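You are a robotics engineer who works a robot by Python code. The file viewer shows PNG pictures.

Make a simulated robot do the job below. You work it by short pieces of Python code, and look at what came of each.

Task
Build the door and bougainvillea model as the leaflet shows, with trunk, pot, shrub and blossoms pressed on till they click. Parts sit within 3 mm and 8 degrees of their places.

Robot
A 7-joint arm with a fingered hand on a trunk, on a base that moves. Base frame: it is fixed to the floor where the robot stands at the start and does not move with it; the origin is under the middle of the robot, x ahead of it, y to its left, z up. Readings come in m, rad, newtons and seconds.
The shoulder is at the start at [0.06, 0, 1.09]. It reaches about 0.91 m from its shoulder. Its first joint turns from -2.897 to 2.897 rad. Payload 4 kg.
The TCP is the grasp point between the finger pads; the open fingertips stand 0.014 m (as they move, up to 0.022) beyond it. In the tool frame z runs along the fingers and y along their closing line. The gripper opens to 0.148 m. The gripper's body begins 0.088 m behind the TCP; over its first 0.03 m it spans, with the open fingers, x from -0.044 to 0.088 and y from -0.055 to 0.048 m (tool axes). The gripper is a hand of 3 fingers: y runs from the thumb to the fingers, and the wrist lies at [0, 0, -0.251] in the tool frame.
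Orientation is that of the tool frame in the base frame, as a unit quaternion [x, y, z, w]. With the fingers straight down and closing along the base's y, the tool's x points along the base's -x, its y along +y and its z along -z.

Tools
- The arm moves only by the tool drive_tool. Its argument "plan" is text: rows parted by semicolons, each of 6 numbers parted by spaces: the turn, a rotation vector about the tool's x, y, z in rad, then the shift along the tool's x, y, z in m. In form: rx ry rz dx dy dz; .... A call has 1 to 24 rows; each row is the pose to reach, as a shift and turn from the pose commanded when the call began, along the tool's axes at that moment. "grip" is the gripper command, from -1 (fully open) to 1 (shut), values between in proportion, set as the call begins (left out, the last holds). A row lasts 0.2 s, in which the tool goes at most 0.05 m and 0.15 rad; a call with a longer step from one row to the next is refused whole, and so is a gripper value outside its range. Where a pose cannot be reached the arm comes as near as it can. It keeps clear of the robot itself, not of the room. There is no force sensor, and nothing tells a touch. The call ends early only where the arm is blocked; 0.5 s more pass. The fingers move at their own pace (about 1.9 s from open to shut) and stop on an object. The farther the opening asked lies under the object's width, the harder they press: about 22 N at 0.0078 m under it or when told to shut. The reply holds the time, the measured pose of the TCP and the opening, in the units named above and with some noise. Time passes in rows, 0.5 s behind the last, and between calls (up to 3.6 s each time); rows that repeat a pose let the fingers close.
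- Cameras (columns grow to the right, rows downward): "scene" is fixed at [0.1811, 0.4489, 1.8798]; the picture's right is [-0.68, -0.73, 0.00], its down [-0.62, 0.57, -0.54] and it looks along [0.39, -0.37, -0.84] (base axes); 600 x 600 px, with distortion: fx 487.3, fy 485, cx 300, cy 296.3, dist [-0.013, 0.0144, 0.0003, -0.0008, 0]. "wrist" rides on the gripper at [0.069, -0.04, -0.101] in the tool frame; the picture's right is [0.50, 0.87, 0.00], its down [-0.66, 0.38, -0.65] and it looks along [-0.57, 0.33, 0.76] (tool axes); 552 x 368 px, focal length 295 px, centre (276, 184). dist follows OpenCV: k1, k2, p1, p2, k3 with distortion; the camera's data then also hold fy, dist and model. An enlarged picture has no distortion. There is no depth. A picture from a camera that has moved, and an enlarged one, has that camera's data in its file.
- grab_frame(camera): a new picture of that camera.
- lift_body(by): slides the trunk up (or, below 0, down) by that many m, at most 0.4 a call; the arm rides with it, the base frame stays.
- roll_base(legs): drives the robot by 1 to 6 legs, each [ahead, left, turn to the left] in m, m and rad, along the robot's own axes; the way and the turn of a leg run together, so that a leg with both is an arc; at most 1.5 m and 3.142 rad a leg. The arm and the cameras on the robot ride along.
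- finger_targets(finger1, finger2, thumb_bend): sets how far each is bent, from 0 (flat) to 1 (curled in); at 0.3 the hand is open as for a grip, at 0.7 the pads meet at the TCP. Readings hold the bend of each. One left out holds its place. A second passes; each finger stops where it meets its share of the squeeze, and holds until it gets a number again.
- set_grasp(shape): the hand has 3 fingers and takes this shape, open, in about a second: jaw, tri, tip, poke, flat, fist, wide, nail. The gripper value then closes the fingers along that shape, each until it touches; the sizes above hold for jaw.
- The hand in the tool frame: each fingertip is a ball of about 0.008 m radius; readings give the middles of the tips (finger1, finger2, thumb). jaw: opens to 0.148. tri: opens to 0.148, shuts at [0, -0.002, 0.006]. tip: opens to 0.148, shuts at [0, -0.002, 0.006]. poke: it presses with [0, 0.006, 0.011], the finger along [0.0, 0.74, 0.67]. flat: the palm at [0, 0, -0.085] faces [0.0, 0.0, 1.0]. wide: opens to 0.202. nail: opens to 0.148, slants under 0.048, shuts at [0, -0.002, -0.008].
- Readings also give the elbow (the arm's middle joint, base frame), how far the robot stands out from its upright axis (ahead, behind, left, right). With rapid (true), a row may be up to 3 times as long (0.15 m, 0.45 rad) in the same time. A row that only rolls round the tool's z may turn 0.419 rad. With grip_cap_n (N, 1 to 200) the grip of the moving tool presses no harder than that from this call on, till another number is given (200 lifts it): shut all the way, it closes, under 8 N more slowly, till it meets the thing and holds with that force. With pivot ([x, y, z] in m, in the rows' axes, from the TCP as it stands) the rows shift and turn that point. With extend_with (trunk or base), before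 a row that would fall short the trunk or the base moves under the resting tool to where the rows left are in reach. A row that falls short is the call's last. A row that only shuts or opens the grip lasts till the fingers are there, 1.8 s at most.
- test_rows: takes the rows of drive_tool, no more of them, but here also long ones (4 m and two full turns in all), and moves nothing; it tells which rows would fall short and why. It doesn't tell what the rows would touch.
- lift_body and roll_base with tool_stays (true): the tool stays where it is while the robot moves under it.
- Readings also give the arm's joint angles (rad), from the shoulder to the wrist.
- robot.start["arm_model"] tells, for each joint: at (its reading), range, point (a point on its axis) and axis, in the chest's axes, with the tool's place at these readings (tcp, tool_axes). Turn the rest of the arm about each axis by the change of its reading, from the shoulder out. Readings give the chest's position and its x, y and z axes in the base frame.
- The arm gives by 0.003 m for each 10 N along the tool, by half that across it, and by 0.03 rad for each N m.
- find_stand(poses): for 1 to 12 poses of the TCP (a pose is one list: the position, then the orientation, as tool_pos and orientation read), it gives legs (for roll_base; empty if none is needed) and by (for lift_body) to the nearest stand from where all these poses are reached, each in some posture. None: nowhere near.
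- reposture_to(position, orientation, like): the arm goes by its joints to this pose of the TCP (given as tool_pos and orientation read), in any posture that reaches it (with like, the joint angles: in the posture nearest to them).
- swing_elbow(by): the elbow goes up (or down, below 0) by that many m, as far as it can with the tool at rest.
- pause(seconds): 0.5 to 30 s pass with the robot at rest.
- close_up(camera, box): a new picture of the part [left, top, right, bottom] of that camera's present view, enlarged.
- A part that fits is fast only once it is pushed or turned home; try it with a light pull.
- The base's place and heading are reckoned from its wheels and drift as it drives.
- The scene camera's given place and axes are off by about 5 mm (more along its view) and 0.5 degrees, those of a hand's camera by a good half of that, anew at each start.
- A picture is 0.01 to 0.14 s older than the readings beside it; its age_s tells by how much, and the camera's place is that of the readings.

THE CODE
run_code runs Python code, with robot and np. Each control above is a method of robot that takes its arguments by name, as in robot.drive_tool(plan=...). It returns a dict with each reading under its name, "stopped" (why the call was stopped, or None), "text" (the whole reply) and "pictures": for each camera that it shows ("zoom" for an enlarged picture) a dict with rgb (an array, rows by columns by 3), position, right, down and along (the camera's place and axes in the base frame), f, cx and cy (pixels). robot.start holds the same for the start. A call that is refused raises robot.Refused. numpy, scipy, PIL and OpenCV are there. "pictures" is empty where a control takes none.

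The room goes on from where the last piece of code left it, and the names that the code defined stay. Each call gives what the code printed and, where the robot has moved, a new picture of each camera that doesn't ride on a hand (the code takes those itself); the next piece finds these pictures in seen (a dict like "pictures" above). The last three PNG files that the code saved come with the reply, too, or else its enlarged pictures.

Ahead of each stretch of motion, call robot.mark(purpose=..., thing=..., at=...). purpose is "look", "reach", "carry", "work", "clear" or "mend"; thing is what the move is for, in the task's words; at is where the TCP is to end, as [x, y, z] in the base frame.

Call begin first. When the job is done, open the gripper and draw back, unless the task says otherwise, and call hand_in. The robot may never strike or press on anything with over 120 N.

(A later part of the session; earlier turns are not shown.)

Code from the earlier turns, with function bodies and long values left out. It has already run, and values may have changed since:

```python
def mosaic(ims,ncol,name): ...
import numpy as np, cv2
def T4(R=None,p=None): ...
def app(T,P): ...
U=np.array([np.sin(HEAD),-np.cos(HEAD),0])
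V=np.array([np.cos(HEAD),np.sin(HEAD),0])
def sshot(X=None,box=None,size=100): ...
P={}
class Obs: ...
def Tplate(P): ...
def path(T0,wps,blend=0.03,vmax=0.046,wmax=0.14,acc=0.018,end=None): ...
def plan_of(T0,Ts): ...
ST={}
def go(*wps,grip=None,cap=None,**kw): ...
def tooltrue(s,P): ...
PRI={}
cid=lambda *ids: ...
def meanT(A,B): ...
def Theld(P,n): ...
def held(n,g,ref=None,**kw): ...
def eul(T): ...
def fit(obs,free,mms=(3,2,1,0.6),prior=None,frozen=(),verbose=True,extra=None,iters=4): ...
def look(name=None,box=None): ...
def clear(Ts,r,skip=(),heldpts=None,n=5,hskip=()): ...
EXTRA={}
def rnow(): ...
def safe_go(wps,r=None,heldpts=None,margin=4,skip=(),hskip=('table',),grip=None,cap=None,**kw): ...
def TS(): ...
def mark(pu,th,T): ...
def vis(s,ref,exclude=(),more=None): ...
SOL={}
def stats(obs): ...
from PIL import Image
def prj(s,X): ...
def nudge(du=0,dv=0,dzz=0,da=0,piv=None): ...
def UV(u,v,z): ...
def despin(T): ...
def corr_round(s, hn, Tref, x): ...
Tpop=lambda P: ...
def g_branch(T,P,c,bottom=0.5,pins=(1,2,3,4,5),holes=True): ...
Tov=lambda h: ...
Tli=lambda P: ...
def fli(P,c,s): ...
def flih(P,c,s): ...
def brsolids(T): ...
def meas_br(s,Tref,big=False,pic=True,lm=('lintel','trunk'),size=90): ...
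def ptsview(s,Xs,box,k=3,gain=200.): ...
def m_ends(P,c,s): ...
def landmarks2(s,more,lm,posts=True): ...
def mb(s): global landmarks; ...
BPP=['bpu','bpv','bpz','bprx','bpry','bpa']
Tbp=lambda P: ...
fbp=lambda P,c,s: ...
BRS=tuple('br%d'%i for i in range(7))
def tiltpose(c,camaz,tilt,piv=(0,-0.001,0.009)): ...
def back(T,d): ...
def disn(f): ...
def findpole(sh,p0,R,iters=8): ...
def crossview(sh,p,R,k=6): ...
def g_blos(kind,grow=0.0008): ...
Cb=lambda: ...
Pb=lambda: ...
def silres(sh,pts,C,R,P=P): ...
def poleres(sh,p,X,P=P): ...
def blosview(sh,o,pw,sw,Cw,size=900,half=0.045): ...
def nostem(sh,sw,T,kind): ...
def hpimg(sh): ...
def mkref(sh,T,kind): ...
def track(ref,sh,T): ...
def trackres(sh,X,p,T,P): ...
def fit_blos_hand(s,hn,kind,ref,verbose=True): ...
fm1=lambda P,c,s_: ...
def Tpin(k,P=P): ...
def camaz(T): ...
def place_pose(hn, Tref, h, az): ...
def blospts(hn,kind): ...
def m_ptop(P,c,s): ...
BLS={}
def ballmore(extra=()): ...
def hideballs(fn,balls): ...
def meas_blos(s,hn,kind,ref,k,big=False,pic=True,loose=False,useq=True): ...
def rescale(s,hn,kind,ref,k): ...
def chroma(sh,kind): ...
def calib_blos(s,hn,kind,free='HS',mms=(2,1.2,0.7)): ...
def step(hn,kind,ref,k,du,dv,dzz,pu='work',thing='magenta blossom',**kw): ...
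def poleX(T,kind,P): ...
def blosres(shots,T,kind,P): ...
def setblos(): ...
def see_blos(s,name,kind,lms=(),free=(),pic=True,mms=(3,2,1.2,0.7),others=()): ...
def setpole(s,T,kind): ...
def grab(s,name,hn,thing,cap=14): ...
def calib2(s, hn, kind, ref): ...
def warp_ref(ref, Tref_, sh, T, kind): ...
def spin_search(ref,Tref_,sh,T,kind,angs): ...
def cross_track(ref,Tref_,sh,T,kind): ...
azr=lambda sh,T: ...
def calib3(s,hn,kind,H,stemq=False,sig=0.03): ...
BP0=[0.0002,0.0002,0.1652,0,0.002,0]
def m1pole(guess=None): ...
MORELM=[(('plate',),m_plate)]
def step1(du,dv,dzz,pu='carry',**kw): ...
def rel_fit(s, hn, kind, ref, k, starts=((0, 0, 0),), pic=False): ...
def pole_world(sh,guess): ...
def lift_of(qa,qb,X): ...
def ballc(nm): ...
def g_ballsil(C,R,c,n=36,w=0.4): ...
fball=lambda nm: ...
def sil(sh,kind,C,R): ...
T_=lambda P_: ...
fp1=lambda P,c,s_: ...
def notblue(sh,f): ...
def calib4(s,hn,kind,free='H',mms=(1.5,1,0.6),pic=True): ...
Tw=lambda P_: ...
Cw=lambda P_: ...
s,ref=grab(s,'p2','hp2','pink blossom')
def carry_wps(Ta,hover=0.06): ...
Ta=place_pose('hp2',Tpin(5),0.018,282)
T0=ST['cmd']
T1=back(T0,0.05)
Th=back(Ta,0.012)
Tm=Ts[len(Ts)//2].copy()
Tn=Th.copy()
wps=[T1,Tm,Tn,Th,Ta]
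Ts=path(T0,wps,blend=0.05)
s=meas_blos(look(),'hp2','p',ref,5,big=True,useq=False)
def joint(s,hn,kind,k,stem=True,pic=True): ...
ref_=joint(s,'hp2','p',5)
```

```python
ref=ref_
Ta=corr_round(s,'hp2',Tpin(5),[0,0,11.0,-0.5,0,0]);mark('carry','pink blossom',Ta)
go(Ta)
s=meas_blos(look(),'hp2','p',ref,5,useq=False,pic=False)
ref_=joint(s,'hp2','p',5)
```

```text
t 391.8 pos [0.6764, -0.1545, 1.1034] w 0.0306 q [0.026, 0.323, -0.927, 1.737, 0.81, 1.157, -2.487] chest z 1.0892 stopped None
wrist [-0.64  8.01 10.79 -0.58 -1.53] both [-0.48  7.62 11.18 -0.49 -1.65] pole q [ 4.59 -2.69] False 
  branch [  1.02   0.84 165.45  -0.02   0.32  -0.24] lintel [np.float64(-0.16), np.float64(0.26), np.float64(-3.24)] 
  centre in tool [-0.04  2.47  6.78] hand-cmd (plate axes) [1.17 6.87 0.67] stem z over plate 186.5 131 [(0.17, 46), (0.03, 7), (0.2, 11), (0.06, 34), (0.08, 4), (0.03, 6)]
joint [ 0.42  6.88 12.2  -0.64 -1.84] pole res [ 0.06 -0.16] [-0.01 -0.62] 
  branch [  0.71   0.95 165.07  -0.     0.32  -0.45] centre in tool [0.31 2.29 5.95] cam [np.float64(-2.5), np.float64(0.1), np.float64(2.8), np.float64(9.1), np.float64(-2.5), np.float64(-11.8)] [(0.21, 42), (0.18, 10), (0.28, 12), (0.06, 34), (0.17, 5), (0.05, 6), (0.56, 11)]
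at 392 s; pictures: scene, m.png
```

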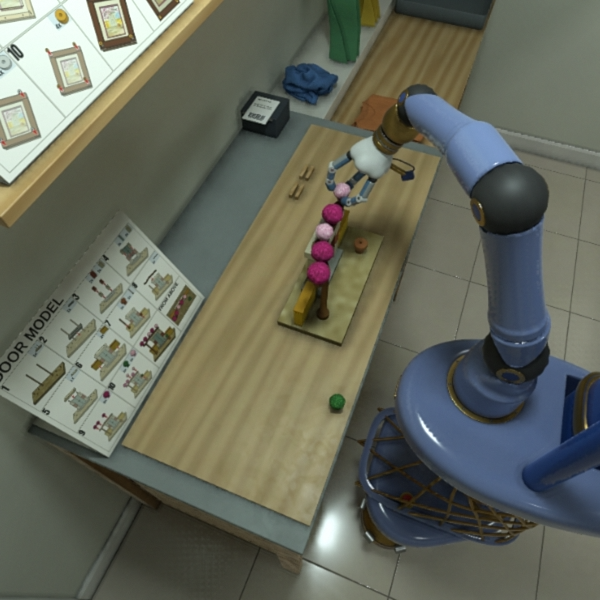

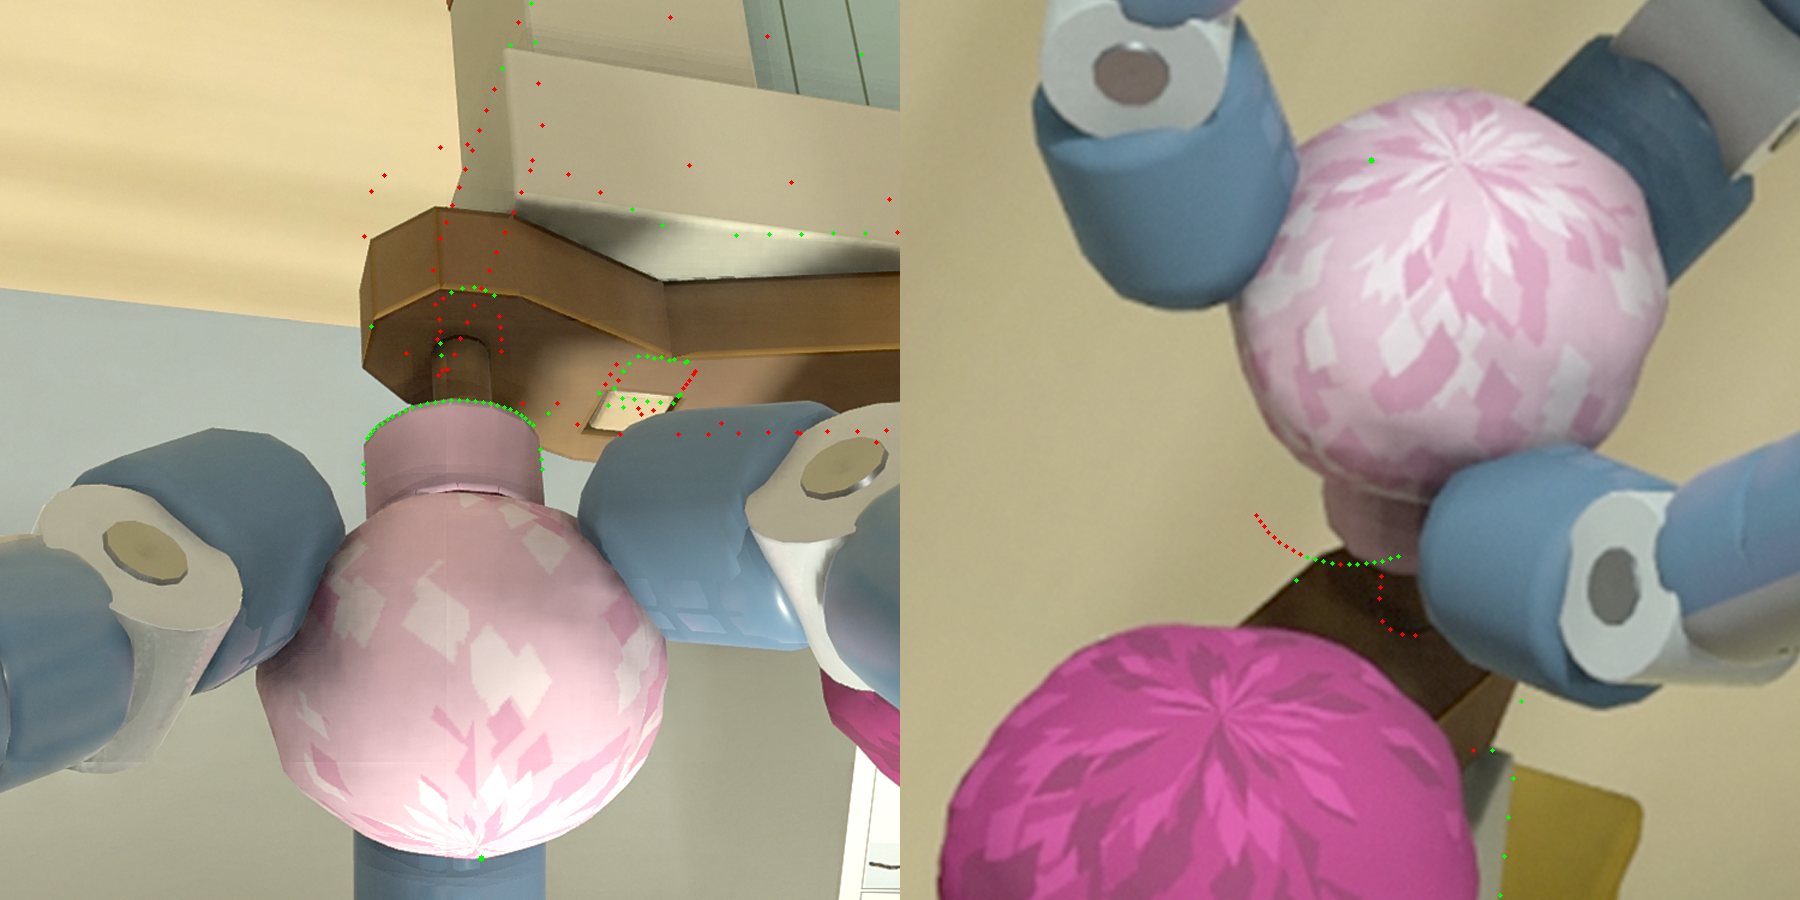

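```python
def seed(s,prev):
    for a,b in zip(cid(s['id']),cid(prev)): P[a]=P[b]
def resetbp():
    for n,v in zip(BPP,BP0): P[n]=v
    P.update(lpu=0.,lpv=-0.00025,lpa=0.)
pid='w%d'%(int(s['id'][1:])-1);print(s['id'],[round(P[n]*1000,1) for n in cid(pid)],BP0)
resetbp();seed(s,pid)
s=meas_blos(s,'hp2','p',ref,5,useq=False,pic=False)
ref_=joint(s,'hp2','p',5)
```

```text
w238 [np.float64(4.6), np.float64(-2.6), np.float64(-1.3), np.float64(-1.2), np.float64(1.4), np.float64(2.1)] [0.0002, 0.0002, 0.1652, 0, 0.002, 0]
wrist [ 1.93 -0.83 12.27 -0.66 -0.58] both [ 1.86 -0.6  12.06 -0.64 -0.52] pole q [0.23 0.1 ] False 
  branch [  0.03   0.57 165.27  -0.01   0.04  -0.09] lintel [np.float64(-0.26), np.float64(-0.18), np.float64(3.31)] 
  centre in tool [-0.04  2.47  6.78] hand-cmd (plate axes) [ 2.81 -1.4   1.72] stem z over plate 187.58 131 [(0.06, 65), (0.06, 33), (0.07, 9), (0.06, 34), (0.17, 13), (0.05, 6)]
joint [ 1.85 -0.52 11.94 -0.84 -0.32] pole res [-0.05 -0.22] [-0.08  0.14] 
  branch [ -0.04   0.74 165.18  -0.03   0.02  -0.16] centre in tool [0.22 2.29 6.11] cam [np.float64(3.3), np.float64(-2.4), np.float64(-0.9), np.float64(-1.7), np.float64(4.0), np.float64(2.5)] [(0.07, 65), (0.08, 33), (0.06, 9), (0.06, 34), (0.13, 11), (0.07, 6), (0.07, 12)]
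at 392 s; pictures: m.png
```

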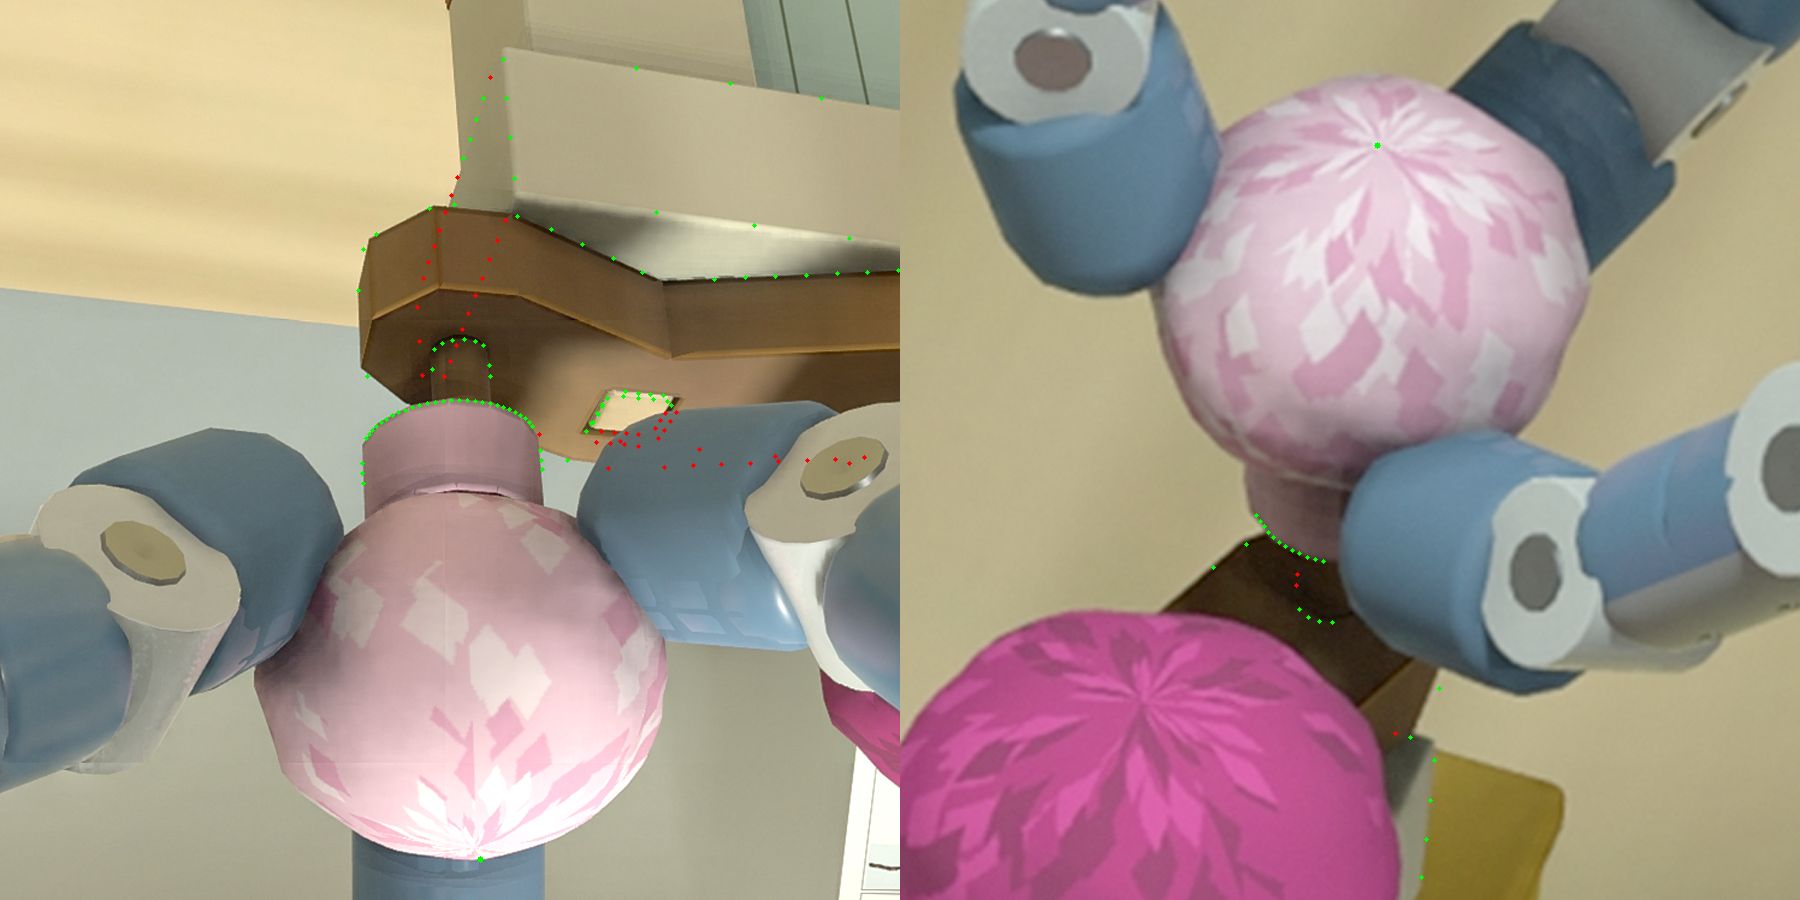

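```python
ref=ref_
def step2(hn,kind,ref,k,du,dv,dzz,pu='carry',thing='pink blossom',dojoint=True):
    global s
    pid=s['id'];T=nudge(du,dv,dzz);mark(pu,thing,T);go(T)
    s=look();seed(s,pid);s=meas_blos(s,hn,kind,ref,k,pic=False,useq=False)
    if dojoint: joint(s,hn,kind,k)
    else: Image.fromarray(blosview(s,s['bl'][0],None,None,Tpin(k)[:3,3],size=700,half=0.03)).save('a.png')
step2('hp2','p',ref,5,-1.8,0.5,-2.5)
```

```text
t 392.3 pos [0.6753, -0.1511, 1.1006] w 0.0305 q [0.019, 0.319, -0.925, 1.747, 0.808, 1.147, -2.487] chest z 1.0892 stopped None
wrist [-0.54 -0.99 10.   -0.54 -0.31] both [-0.53 -1.08 10.07 -0.61 -0.34] pole q [ 0.86 -0.21] False 
  branch [ -0.06   0.61 165.17  -0.03   0.05  -0.12] lintel [np.float64(-0.26), np.float64(-0.2), np.float64(3.15)] 
  centre in tool [0.25 2.28 6.04] hand-cmd (plate axes) [ 2.02 -1.74  1.62] stem z over plate 185.48 148 [(0.06, 63), (0.06, 34), (0.03, 8), (0.05, 33), (0.18, 11), (0.04, 7)]
joint [-0.73 -0.45  9.58 -0.74 -0.02] pole res [-0.05 -0.22] [-0.08  0.13] 
  branch [ -0.24   0.83 165.01  -0.02   0.08  -0.14] centre in tool [0.26 2.23 5.97] cam [np.float64(3.1), np.float64(-2.5), np.float64(-1.3), np.float64(-2.2), np.float64(3.3), np.float64(1.8)] [(0.07, 62), (0.09, 34), (0.07, 8), (0.06, 33), (0.07, 6), (0.11, 7), (0.1, 11)]
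at 392 s; pictures: scene, m.png
```

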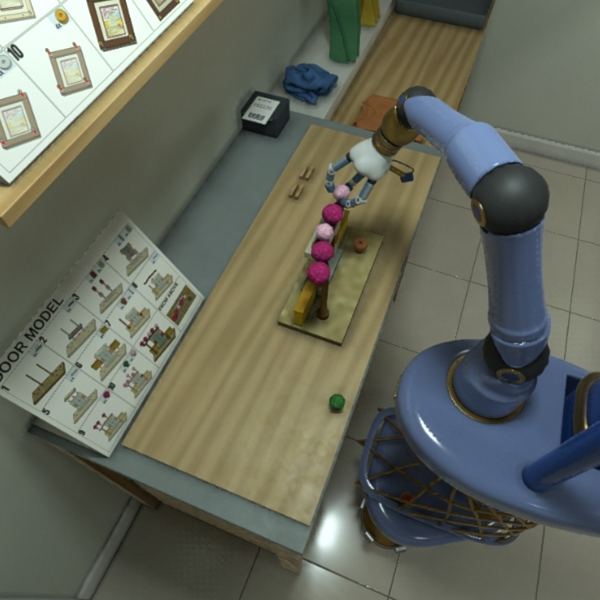

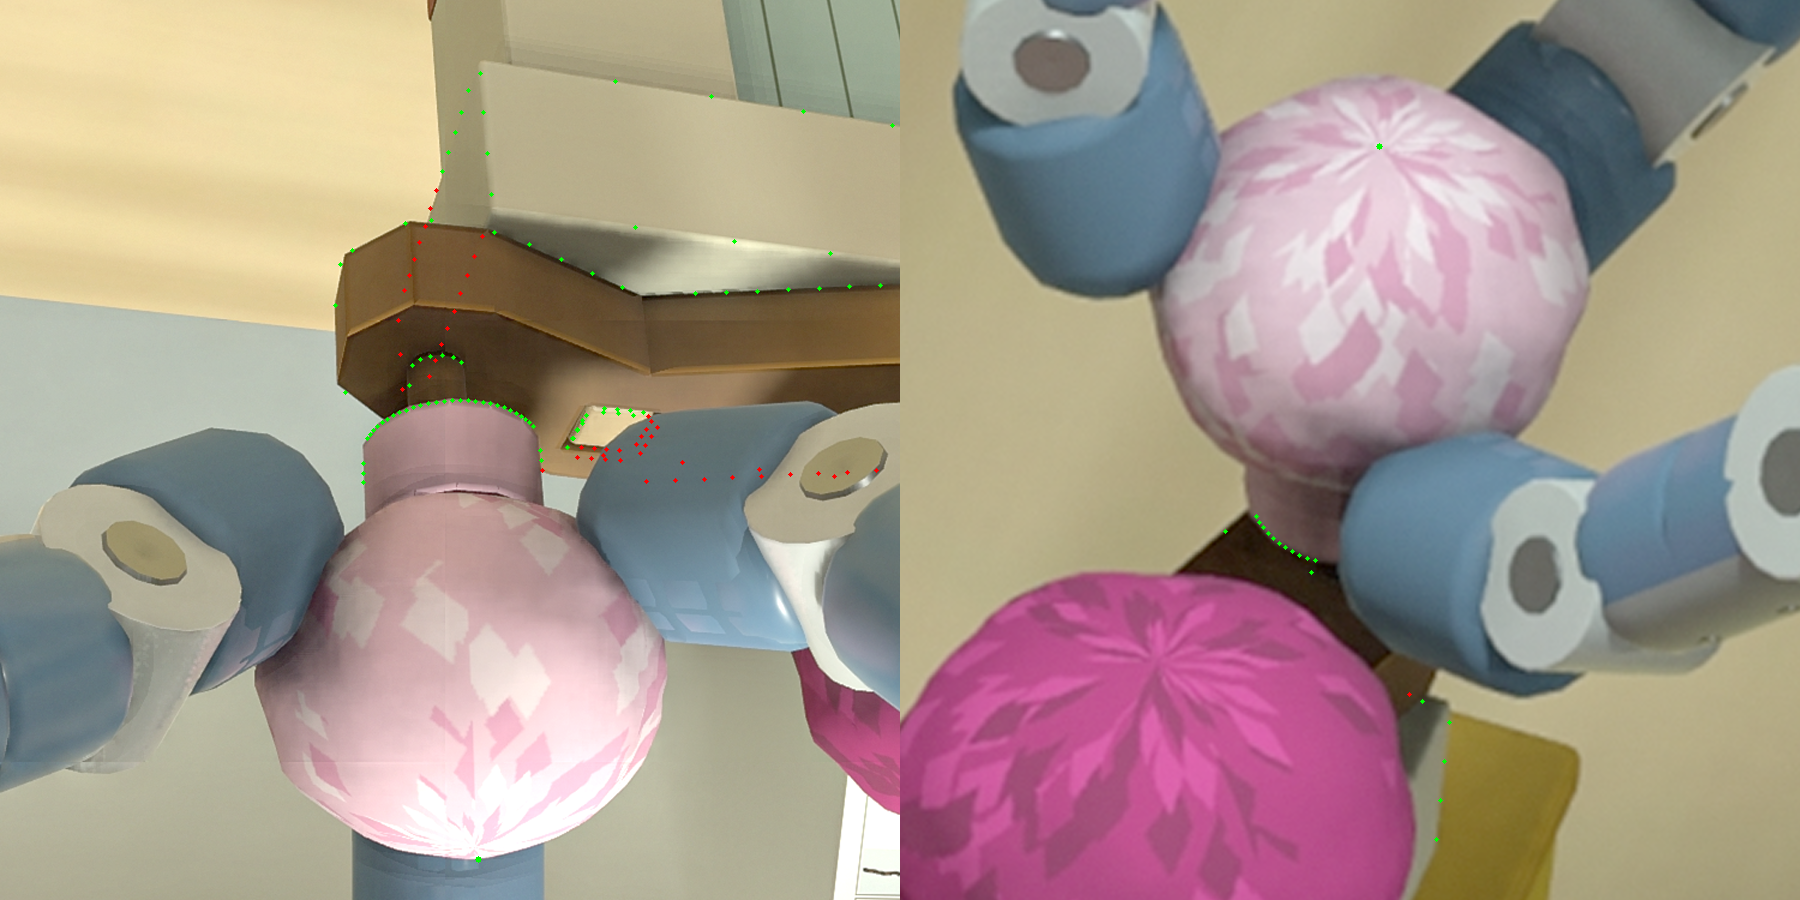

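```python
step2('hp2','p',ref,5,0.55,0.6,-4.2)
```

```text
t 393.1 pos [0.6749, -0.1519, 1.0975] w 0.0305 q [0.03, 0.328, -0.92, 1.747, 0.817, 1.15, -2.492] chest z 1.0892 stopped None
wrist [ 0.27 -1.48  6.93 -0.8   0.31] both [ 0.25 -1.34  6.83 -0.79  0.34] pole q [ 0.83 -0.13] False 
  branch [ -0.28   0.82 165.14  -0.04   0.04  -0.04] lintel [np.float64(0.12), np.float64(-0.07), np.float64(3.19)] 
  centre in tool [0.24 2.28 5.9 ] hand-cmd (plate axes) [ 2.32 -2.15  2.42] stem z over plate 182.23 146 [(0.06, 48), (0.05, 29), (0.06, 33), (0.04, 5), (0.01, 7)]
joint [ 0.02 -0.41  6.07 -0.8   0.77] pole res [-0.06 -0.18] [-0.05  0.17] 
  branch [ -0.22   0.94 165.04  -0.03   0.02  -0.14] centre in tool [0.3  2.21 5.75] cam [np.float64(2.4), np.float64(-3.5), np.float64(-0.5), np.float64(-5.8), np.float64(3.1), np.float64(1.3)] [(0.05, 48), (0.06, 29), (0.06, 33), (0.03, 5), (0.06, 8), (0.08, 12)]
at 393 s; pictures: scene, m.png
```

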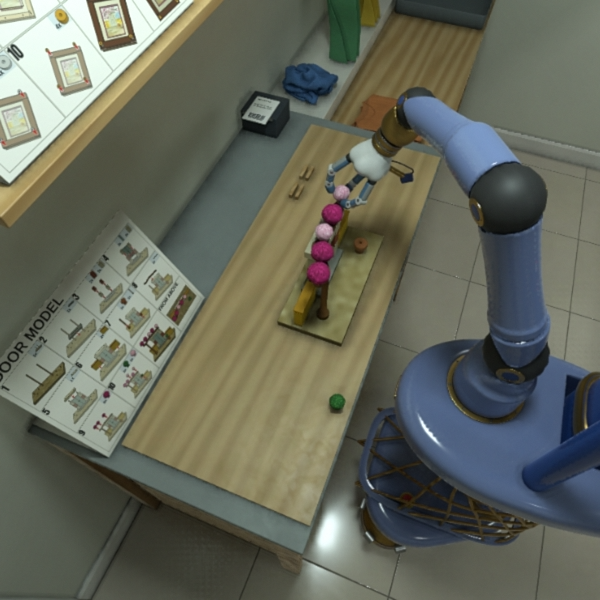

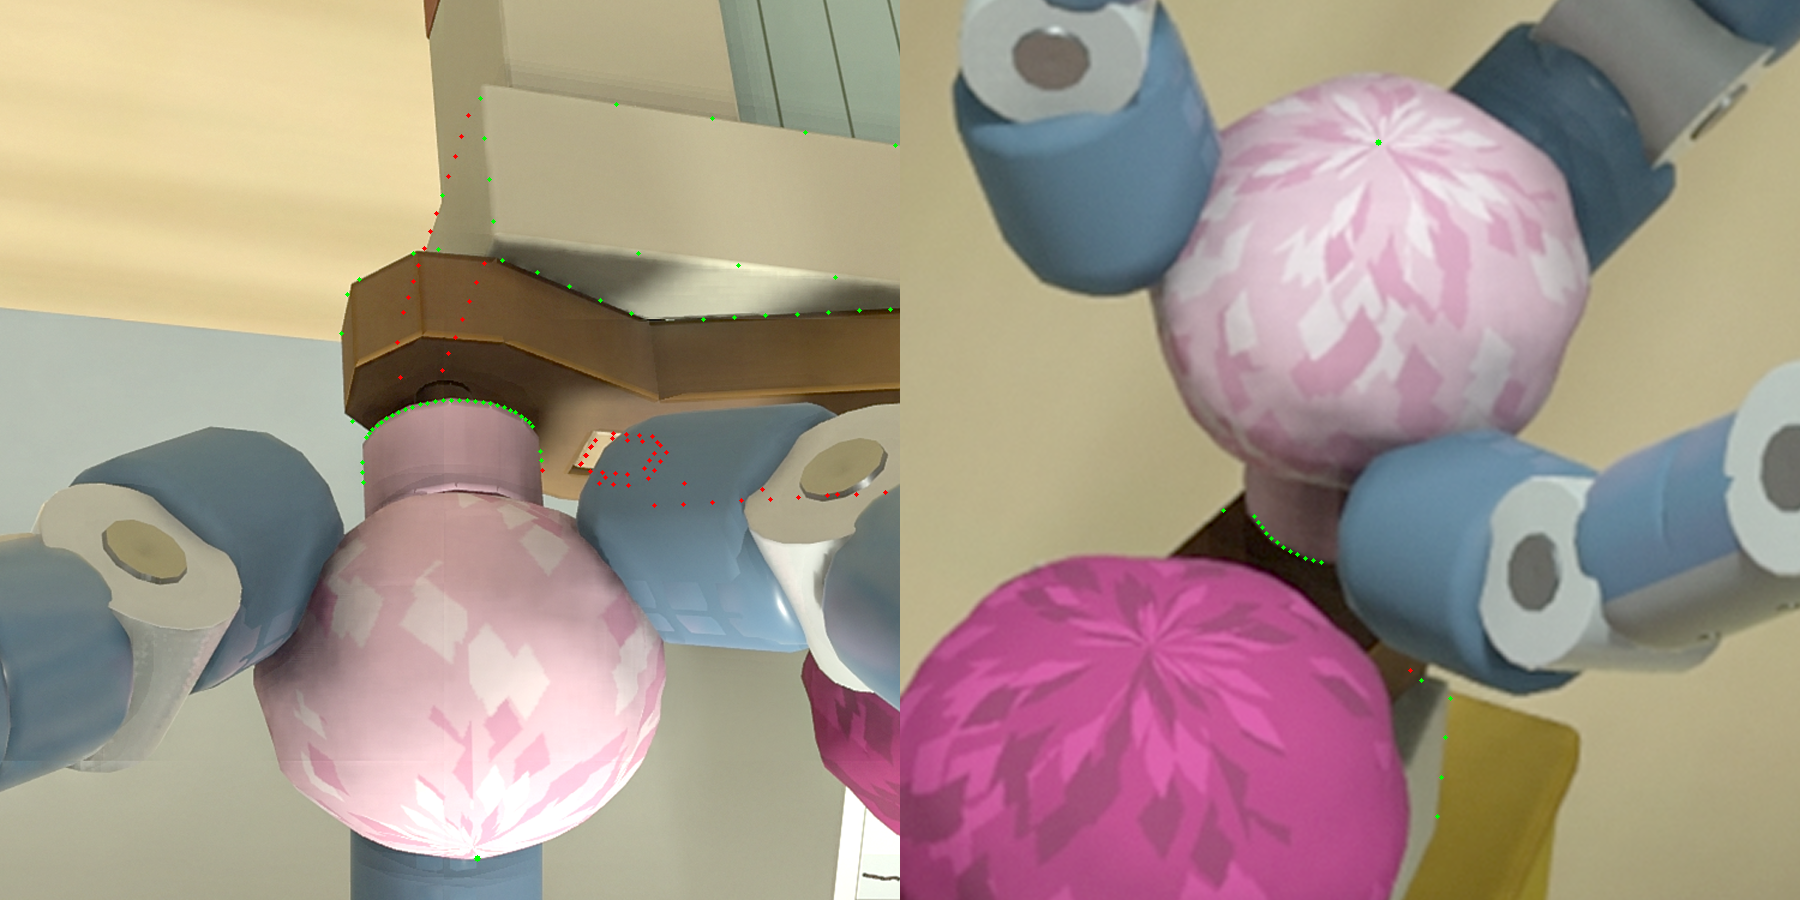

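```python
print(ST['r']['t'],s['id'])
step2('hp2','p',ref,5,0.0,0.7,-3.0)
```

```text
393.1 w240
t 393.6 pos [0.6758, -0.1512, 1.0945] w 0.0305 q [0.035, 0.337, -0.916, 1.749, 0.824, 1.148, -2.499] chest z 1.0892 stopped None
wrist [ 0.53 -1.15  3.82 -1.54  0.61] both [ 0.53 -1.09  3.78 -1.55  0.62] pole q [ 1.02 -0.11] False 
  branch [ -0.23   0.86 165.14  -0.03   0.1    0.1 ] lintel [np.float64(0.07), np.float64(0.03), np.float64(3.29)] 
  centre in tool [0.32 2.32 5.8 ] hand-cmd (plate axes) [ 2.88 -1.93  2.22] stem z over plate 179.1 133 [(0.03, 48), (0.06, 31), (0.05, 33), (0.11, 4), (0.03, 8)]
joint [ 0.28 -0.27  3.09 -1.81  0.98] pole res [-0.05 -0.18] [-0.03  0.16] 
  branch [ -0.18   1.   165.02  -0.02   0.1    0.05] centre in tool [0.26 2.28 5.81] cam [np.float64(2.1), np.float64(-4.2), np.float64(-0.7), np.float64(-2.6), np.float64(3.2), np.float64(2.0)] [(0.05, 48), (0.07, 31), (0.06, 33), (0.03, 3), (0.05, 8), (0.07, 11)]
at 394 s; pictures: scene, m.png
```

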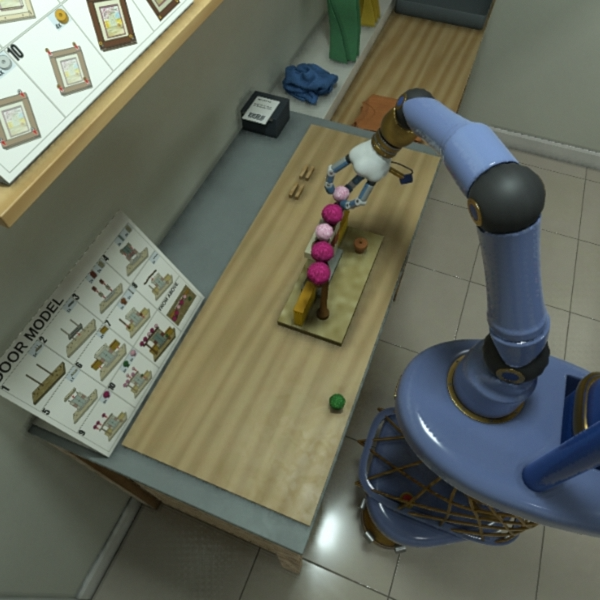

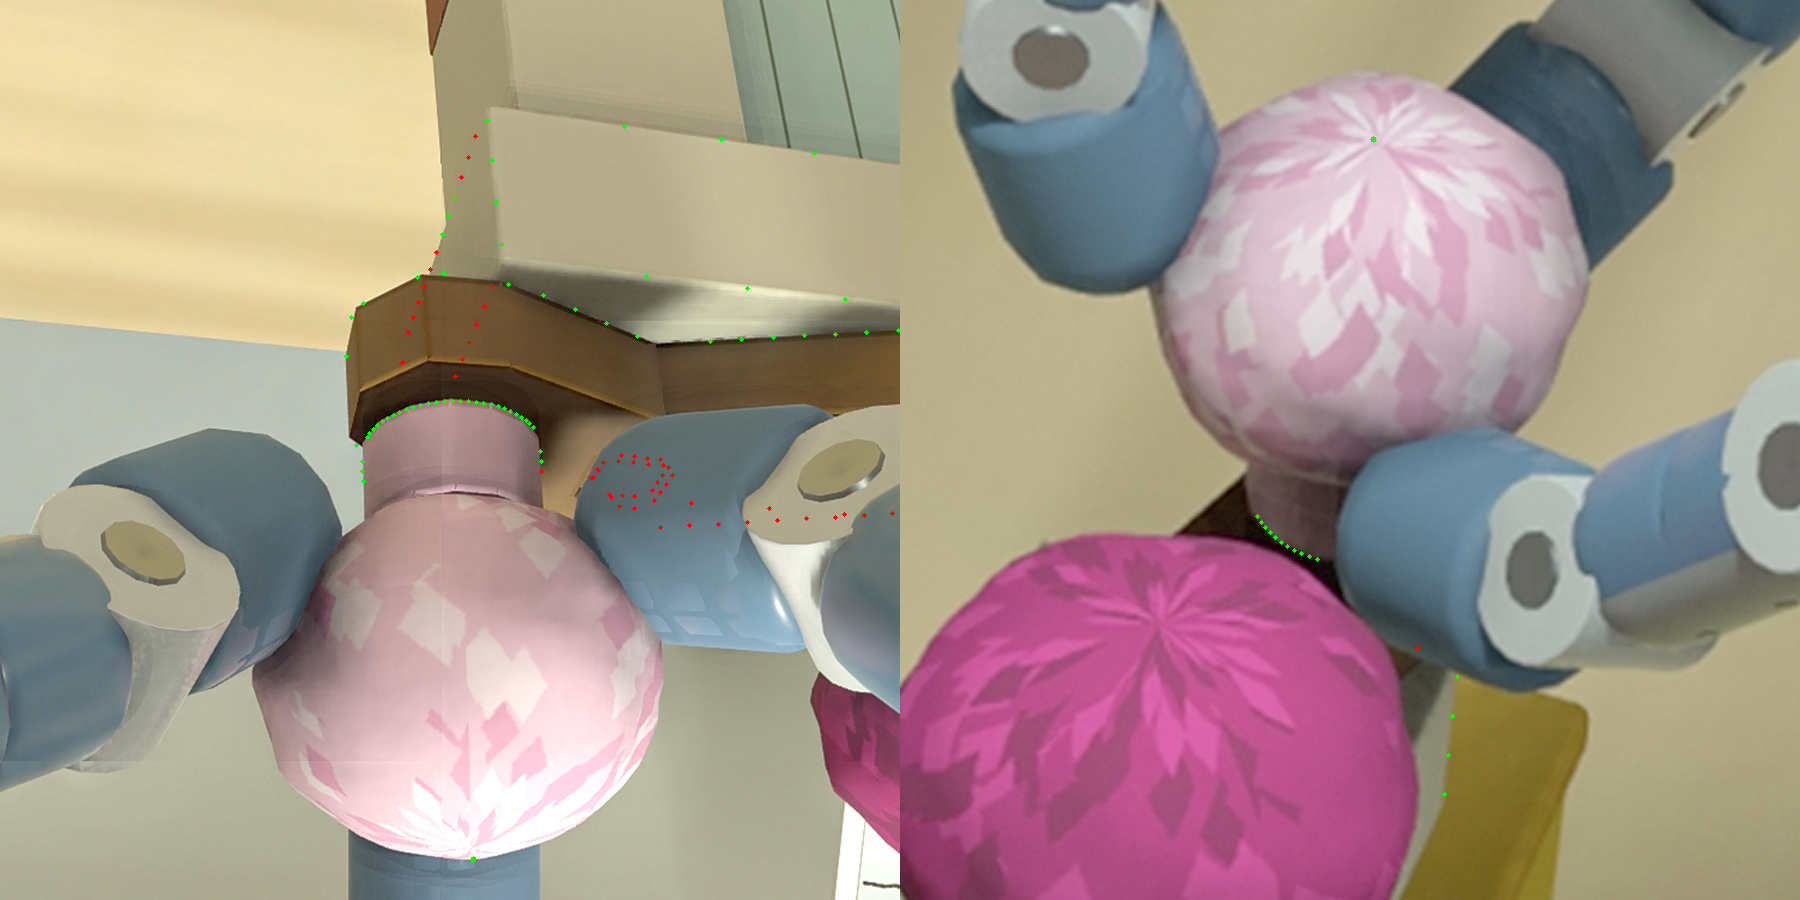

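```python
step2('hp2','p',ref,5,-0.4,-0.6,-4.4,pu='work')
```

```text
t 394.2 pos [0.6754, -0.1516, 1.0907] w 0.0306 q [0.037, 0.335, -0.913, 1.761, 0.829, 1.134, -2.51] chest z 1.0893 stopped None
wrist [ 0.43 -1.4   0.4  -1.12 -0.49] both [ 0.47 -1.48  0.45 -1.15 -0.53] pole q [ 0.81 -0.55] False 
  branch [ -0.06   0.75 165.21  -0.01   0.16   0.09] lintel [np.float64(0.19), np.float64(-0.11), np.float64(3.64)] 
  centre in tool [0.11 2.36 5.66] hand-cmd (plate axes) [ 2.88 -2.17  3.06] stem z over plate 175.74 127 [(0.04, 47), (0.06, 32), (0.06, 34), (0.09, 3), (0.03, 7)]
joint [ 0.55 -1.62  0.42 -2.18 -0.95] pole res [ 0.04 -0.06] [ 0.12 -0.41] 
  branch [ -0.19   0.76 165.19  -0.01   0.15   0.08] centre in tool [-0.06  2.49  5.78] cam [np.float64(3.4), np.float64(-3.6), np.float64(-2.0), np.float64(1.4), np.float64(0.6), np.float64(3.2)] [(0.04, 47), (0.05, 33), (0.06, 34), (0.09, 3), (0.03, 7), (0.21, 8)]
at 394 s; pictures: scene, m.png
```

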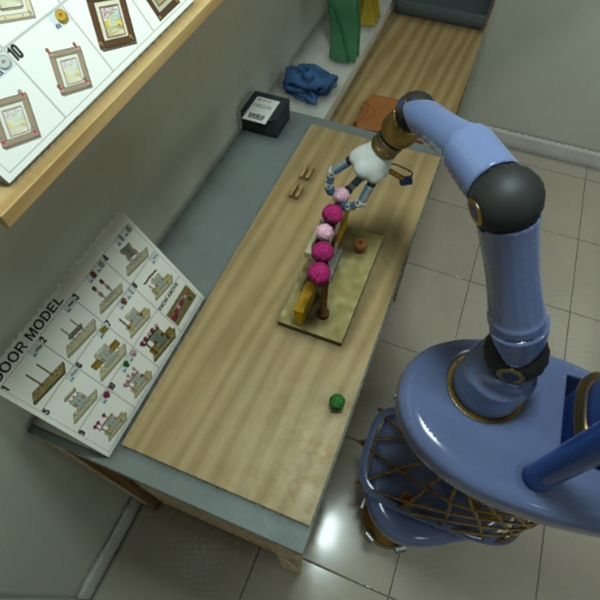

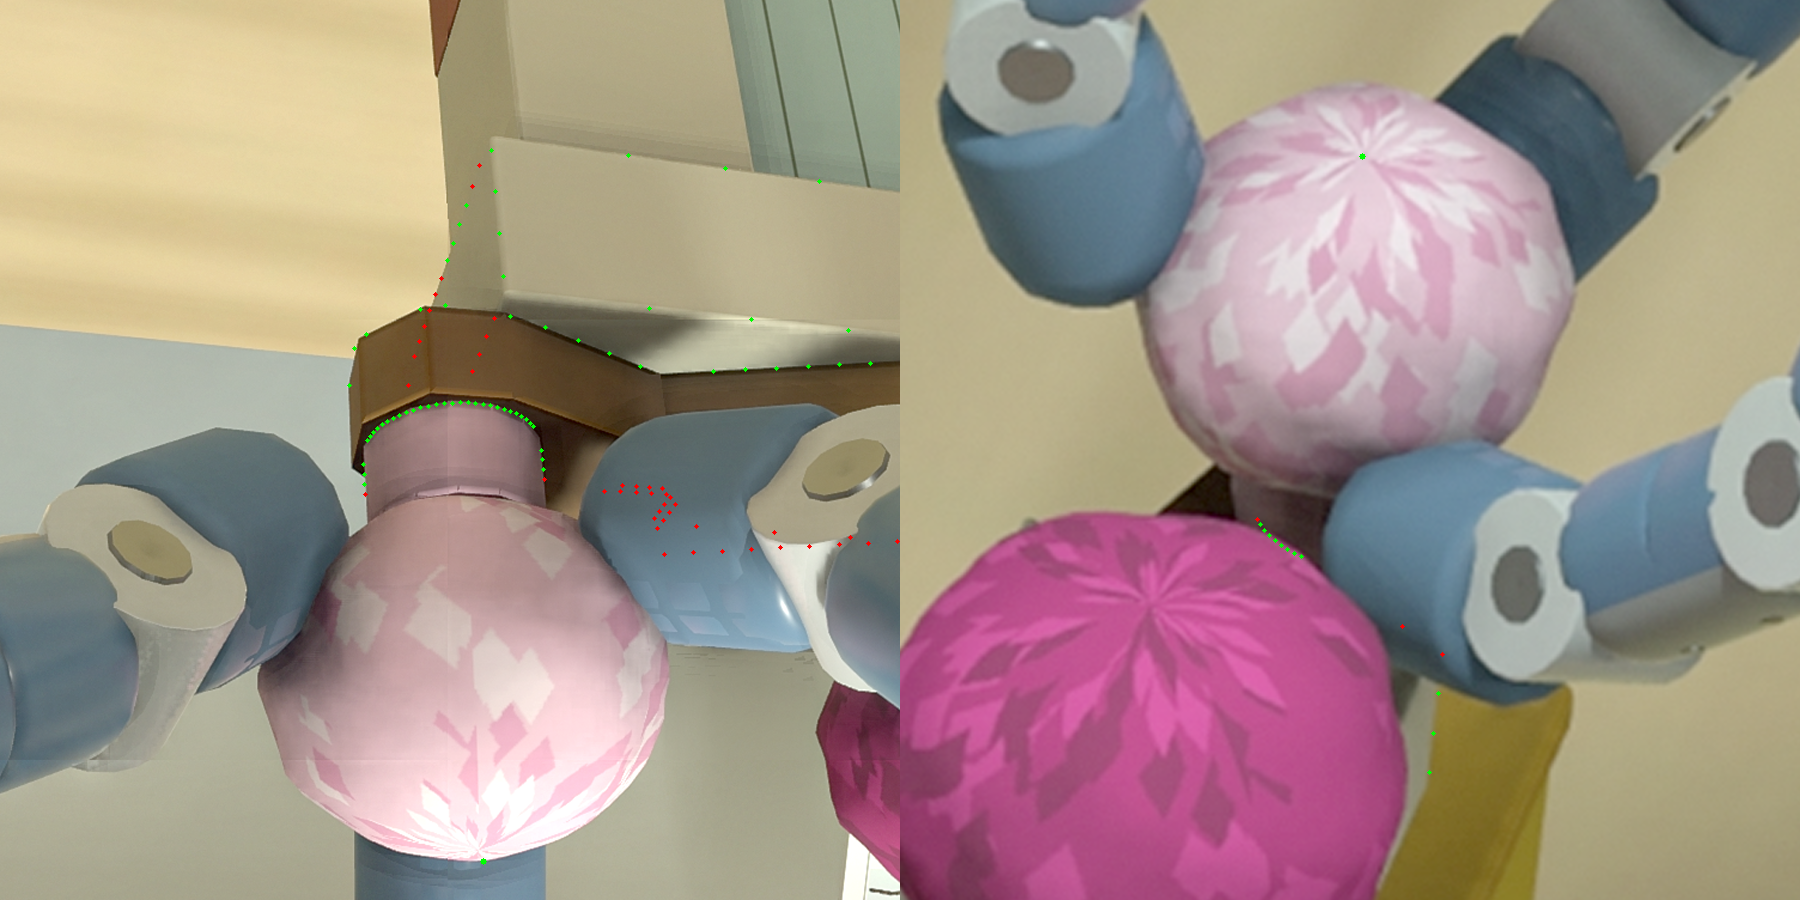

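```python
step2('hp2','p',ref,5,0,0,-3.2,pu='work',dojoint=False);qa=s['q']
```

```text
t 394.7 pos [0.6761, -0.1519, 1.0901] w 0.031 q [0.038, 0.337, -0.911, 1.763, 0.833, 1.133, -2.513] chest z 1.0895 stopped None
wrist [ 0.44 -1.39  0.35 -1.18 -0.5 ] both [ 0.47 -1.43  0.38 -1.18 -0.53] pole q [ 0.98 -0.45] False 
  branch [ -0.03   0.8  165.17  -0.     0.15   0.02] lintel [np.float64(0.17), np.float64(-0.02), np.float64(2.39)] 
  centre in tool [-0.04  2.82  5.09] hand-cmd (plate axes) [ 3.16 -2.14  5.47] stem z over plate 175.65 109 [(0.04, 46), (0.06, 33), (0.05, 33), (0.08, 3), (0.02, 7)]
at 395 s; pictures: scene, a.png
```

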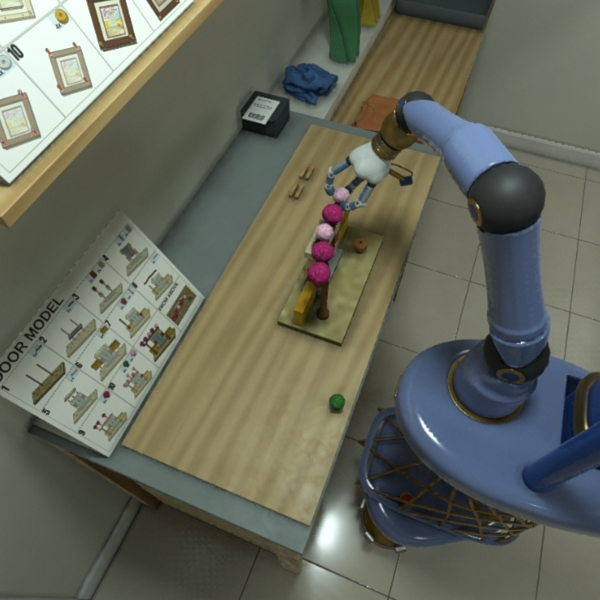

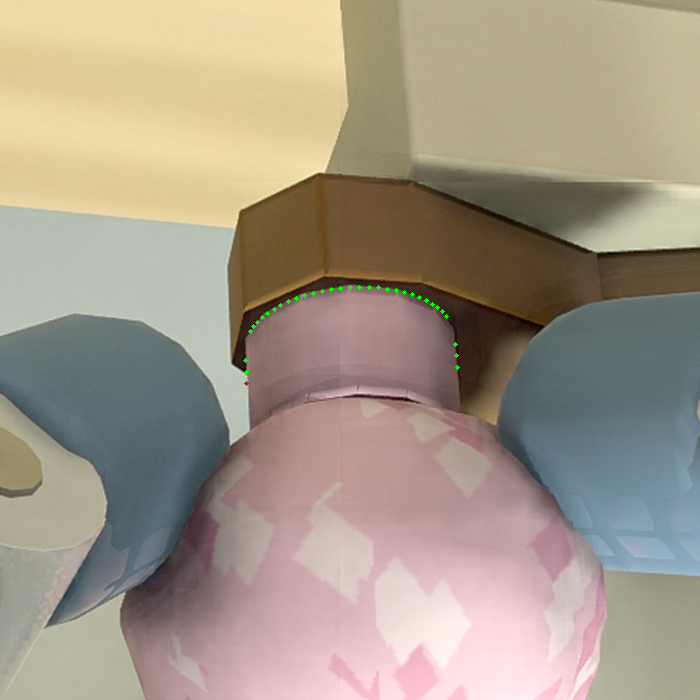

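```python
sprev=s;T=nudge(0,0,7.0);mark('work','pink blossom',T);go(T)
s=look();seed(s,sprev['id']);qb=sshot(app(Tpin(5),np.array([0,0,0.012])),size=66)
X4=app(Tpin(4),np.array([0,0,P['mH']]));X5=app(Tpin(5),np.array([0,0,P['pH']]))
lift_of(qa,qb,X4);lift_of(qa,qb,X5)
fit_blos_hand(s,'hp2','p',ref,verbose=False)
c_=(tooltrue(s,P)@Theld(P,'hp2'))[:3,3]
a_=blosview(s,[],None,None,c_,size=800,half=0.03);b_=blosview(sprev,[],None,None,(tooltrue(sprev,P)@Theld(P,'hp2'))[:3,3],size=800,half=0.03)
Image.fromarray(np.hstack([b_,a_])).save('a.png')
```

```text
t 395.3 pos [0.6755, -0.1512, 1.0946] w 0.0308 q [0.037, 0.332, -0.911, 1.754, 0.822, 1.141, -2.501] chest z 1.0901 stopped None
image up 0.69 right 0.31 (1 mm lift gives 0.54 )
image up 1.36 right 0.34 (1 mm lift gives 0.54 )
at 395 s; pictures: scene, a.png
```

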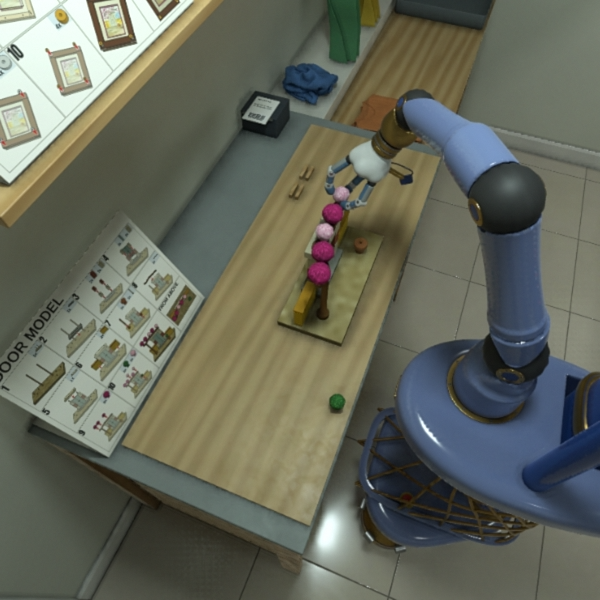

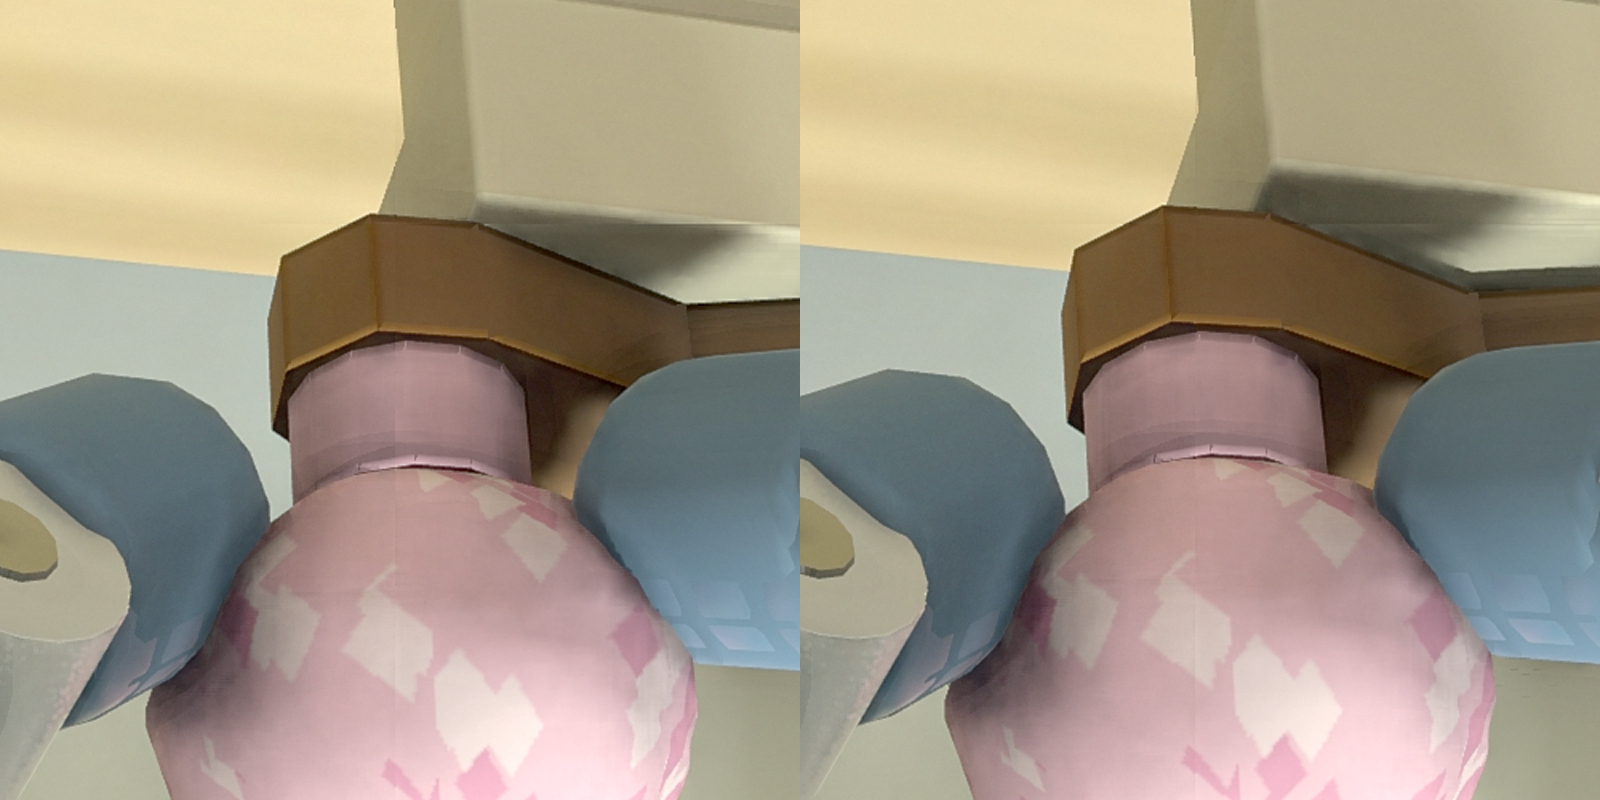

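```python
step2('hp2','p',ref,5,0,0,-3.7,pu='work',dojoint=False)
lift_of(qa,s['q'],X4);lift_of(qa,s['q'],X5)
BLS['p2']=(5,'p');setblos()
print({k:round(P[k]*1000,2) for k in P if k[0]=='o' and len(k)<=4})
T1=back(ST['cmd'],0.04);T2=back(ST['cmd'],0.07)
Tsh=lambda P=P:Tpop(P)@T4(None,[0,0,P['oh']])
for az in range(180,300,15):
    T=tiltpose(ballc('gr'),az,18,piv=(0.0003,0,0.009));Th=back(T,0.05);Tu=back(T,0.1);Tu[2,3]+=0.06
    cl=clear([Th,T],0.034,skip=('gr',),n=3)
    tx=robot.test_rows(plan=plan_of(ST['cmd'],[T2,Tu,Th,T]))['text']
    Tq=tiltpose(app(Tsh(),np.array([0,0,P['gC']])),az,22,piv=(0.0003,0,0.008))
    tx2=robot.test_rows(plan=plan_of(ST['cmd'],[T2,back(Tq,0.1),Tq]))['text']
    print(az,[c[:3] for c in cl[:2]],tx[:70].replace('\n',' '),'|',[c[:3] for c in clear([back(Tq,0.05),Tq],0.03,n=3)[:2]],tx2[:70].replace('\n',' '))
```

```text
t 396.3 pos [0.6761, -0.1523, 1.0915] w 0.0308 q [0.038, 0.333, -0.909, 1.763, 0.826, 1.133, -2.508] chest z 1.0903 stopped None
wrist [ 0.45 -1.46  0.44 -0.97 -0.49] both [ 0.49 -1.51  0.48 -0.98 -0.51] pole q [ 0.97 -0.39] False 
  branch [ -0.     0.5  165.19   0.01   0.18   0.3 ] lintel [np.float64(0.15), np.float64(-0.08), np.float64(2.7)] 
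  centre in tool [0.18 2.52 5.51] hand-cmd (plate axes) [ 3.15 -2.15  2.8 ] stem z over plate 175.73 129 [(0.05, 46), (0.05, 32), (0.06, 33), (0.12, 3), (0.09, 7)]
image up 0.01 right 0.44 (1 mm lift gives 0.54 )
image up 0.17 right 0.21 (1 mm lift gives 0.54 )
{'oh': np.float64(32.3), 'ort': np.float64(16.91), 'orw': 17.9, 'ozw': 22.0, 'orf': np.float64(11.25), 'oph': 8.0}
180 [(6.7, 'table', 'f1d'), (96.4, 'plate', 'f2d')] every row is in reach fingertips at the last pose, as now bent (base f | [(-11.9, 'lintel', 'f1p'), (-9.3, 'stackR', 'f1p')] every row is in reach fingertips at the last pose, as now bent (base f
195 [(6.7, 'table', 'f1d'), (94.7, 'plate', 'f2d')] every row is in reach fingertips at the last pose, as now bent (base f | [(3.7, 'stackR', 'f1p'), (4.9, 'lintel', 'f1p')] every row is in reach fingertips at the last pose, as now bent (base f
210 [(6.7, 'table', 'f1d'), (96.3, 'plate', 'f2d')] every row is in reach fingertips at the last pose, as now bent (base f | [(9.9, 'potp', 'f1d'), (17.2, 'lintel', 'palm')] every row is in reach fingertips at the last pose, as now bent (base f
225 [(6.7, 'table', 'f1d'), (100.8, 'plate', 'f2d')] every row is in reach fingertips at the last pose, as now bent (base f | [(9.9, 'potp', 'f1d'), (18.6, 'potpin', 'f1d')] every row is in reach fingertips at the last pose, as now bent (base f
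240 [(6.7, 'table', 'f1d'), (107.6, 'plate', 'f2d')] every row is in reach fingertips at the last pose, as now bent (base f | [(9.9, 'potp', 'f1d'), (16.5, 'wAp', 'f2d')] every row is in reach fingertips at the last pose, as now bent (base f
255 [(6.7, 'table', 'f1d'), (114.3, 'plate', 'thd')] every row is in reach fingertips at the last pose, as now bent (base f | [(9.9, 'potp', 'f1d'), (13.5, 'wAp', 'f2d')] every row is in reach fingertips at the last pose, as now bent (base f
270 [(6.7, 'table', 'f1d'), (102.9, 'plate', 'thm')] would fall short: row 3, 4 (row 3: joint 4 at its end (1 is at the sho | [(9.9, 'potp', 'f1d'), (12.4, 'wAp', 'f2d')] every row is in reach fingertips at the last pose, as now bent (base f
285 [(6.7, 'table', 'f1d'), (91.8, 'plate', 'thm')] would fall short: row 3, 4 (row 3: joint 4 at its end (1 is at the sho | [(9.9, 'potp', 'f1d'), (13.4, 'wAp', 'f2d')] every row is in reach fingertips at the last pose, as now bent (base f
at 396 s; pictures: scene, a.png
```

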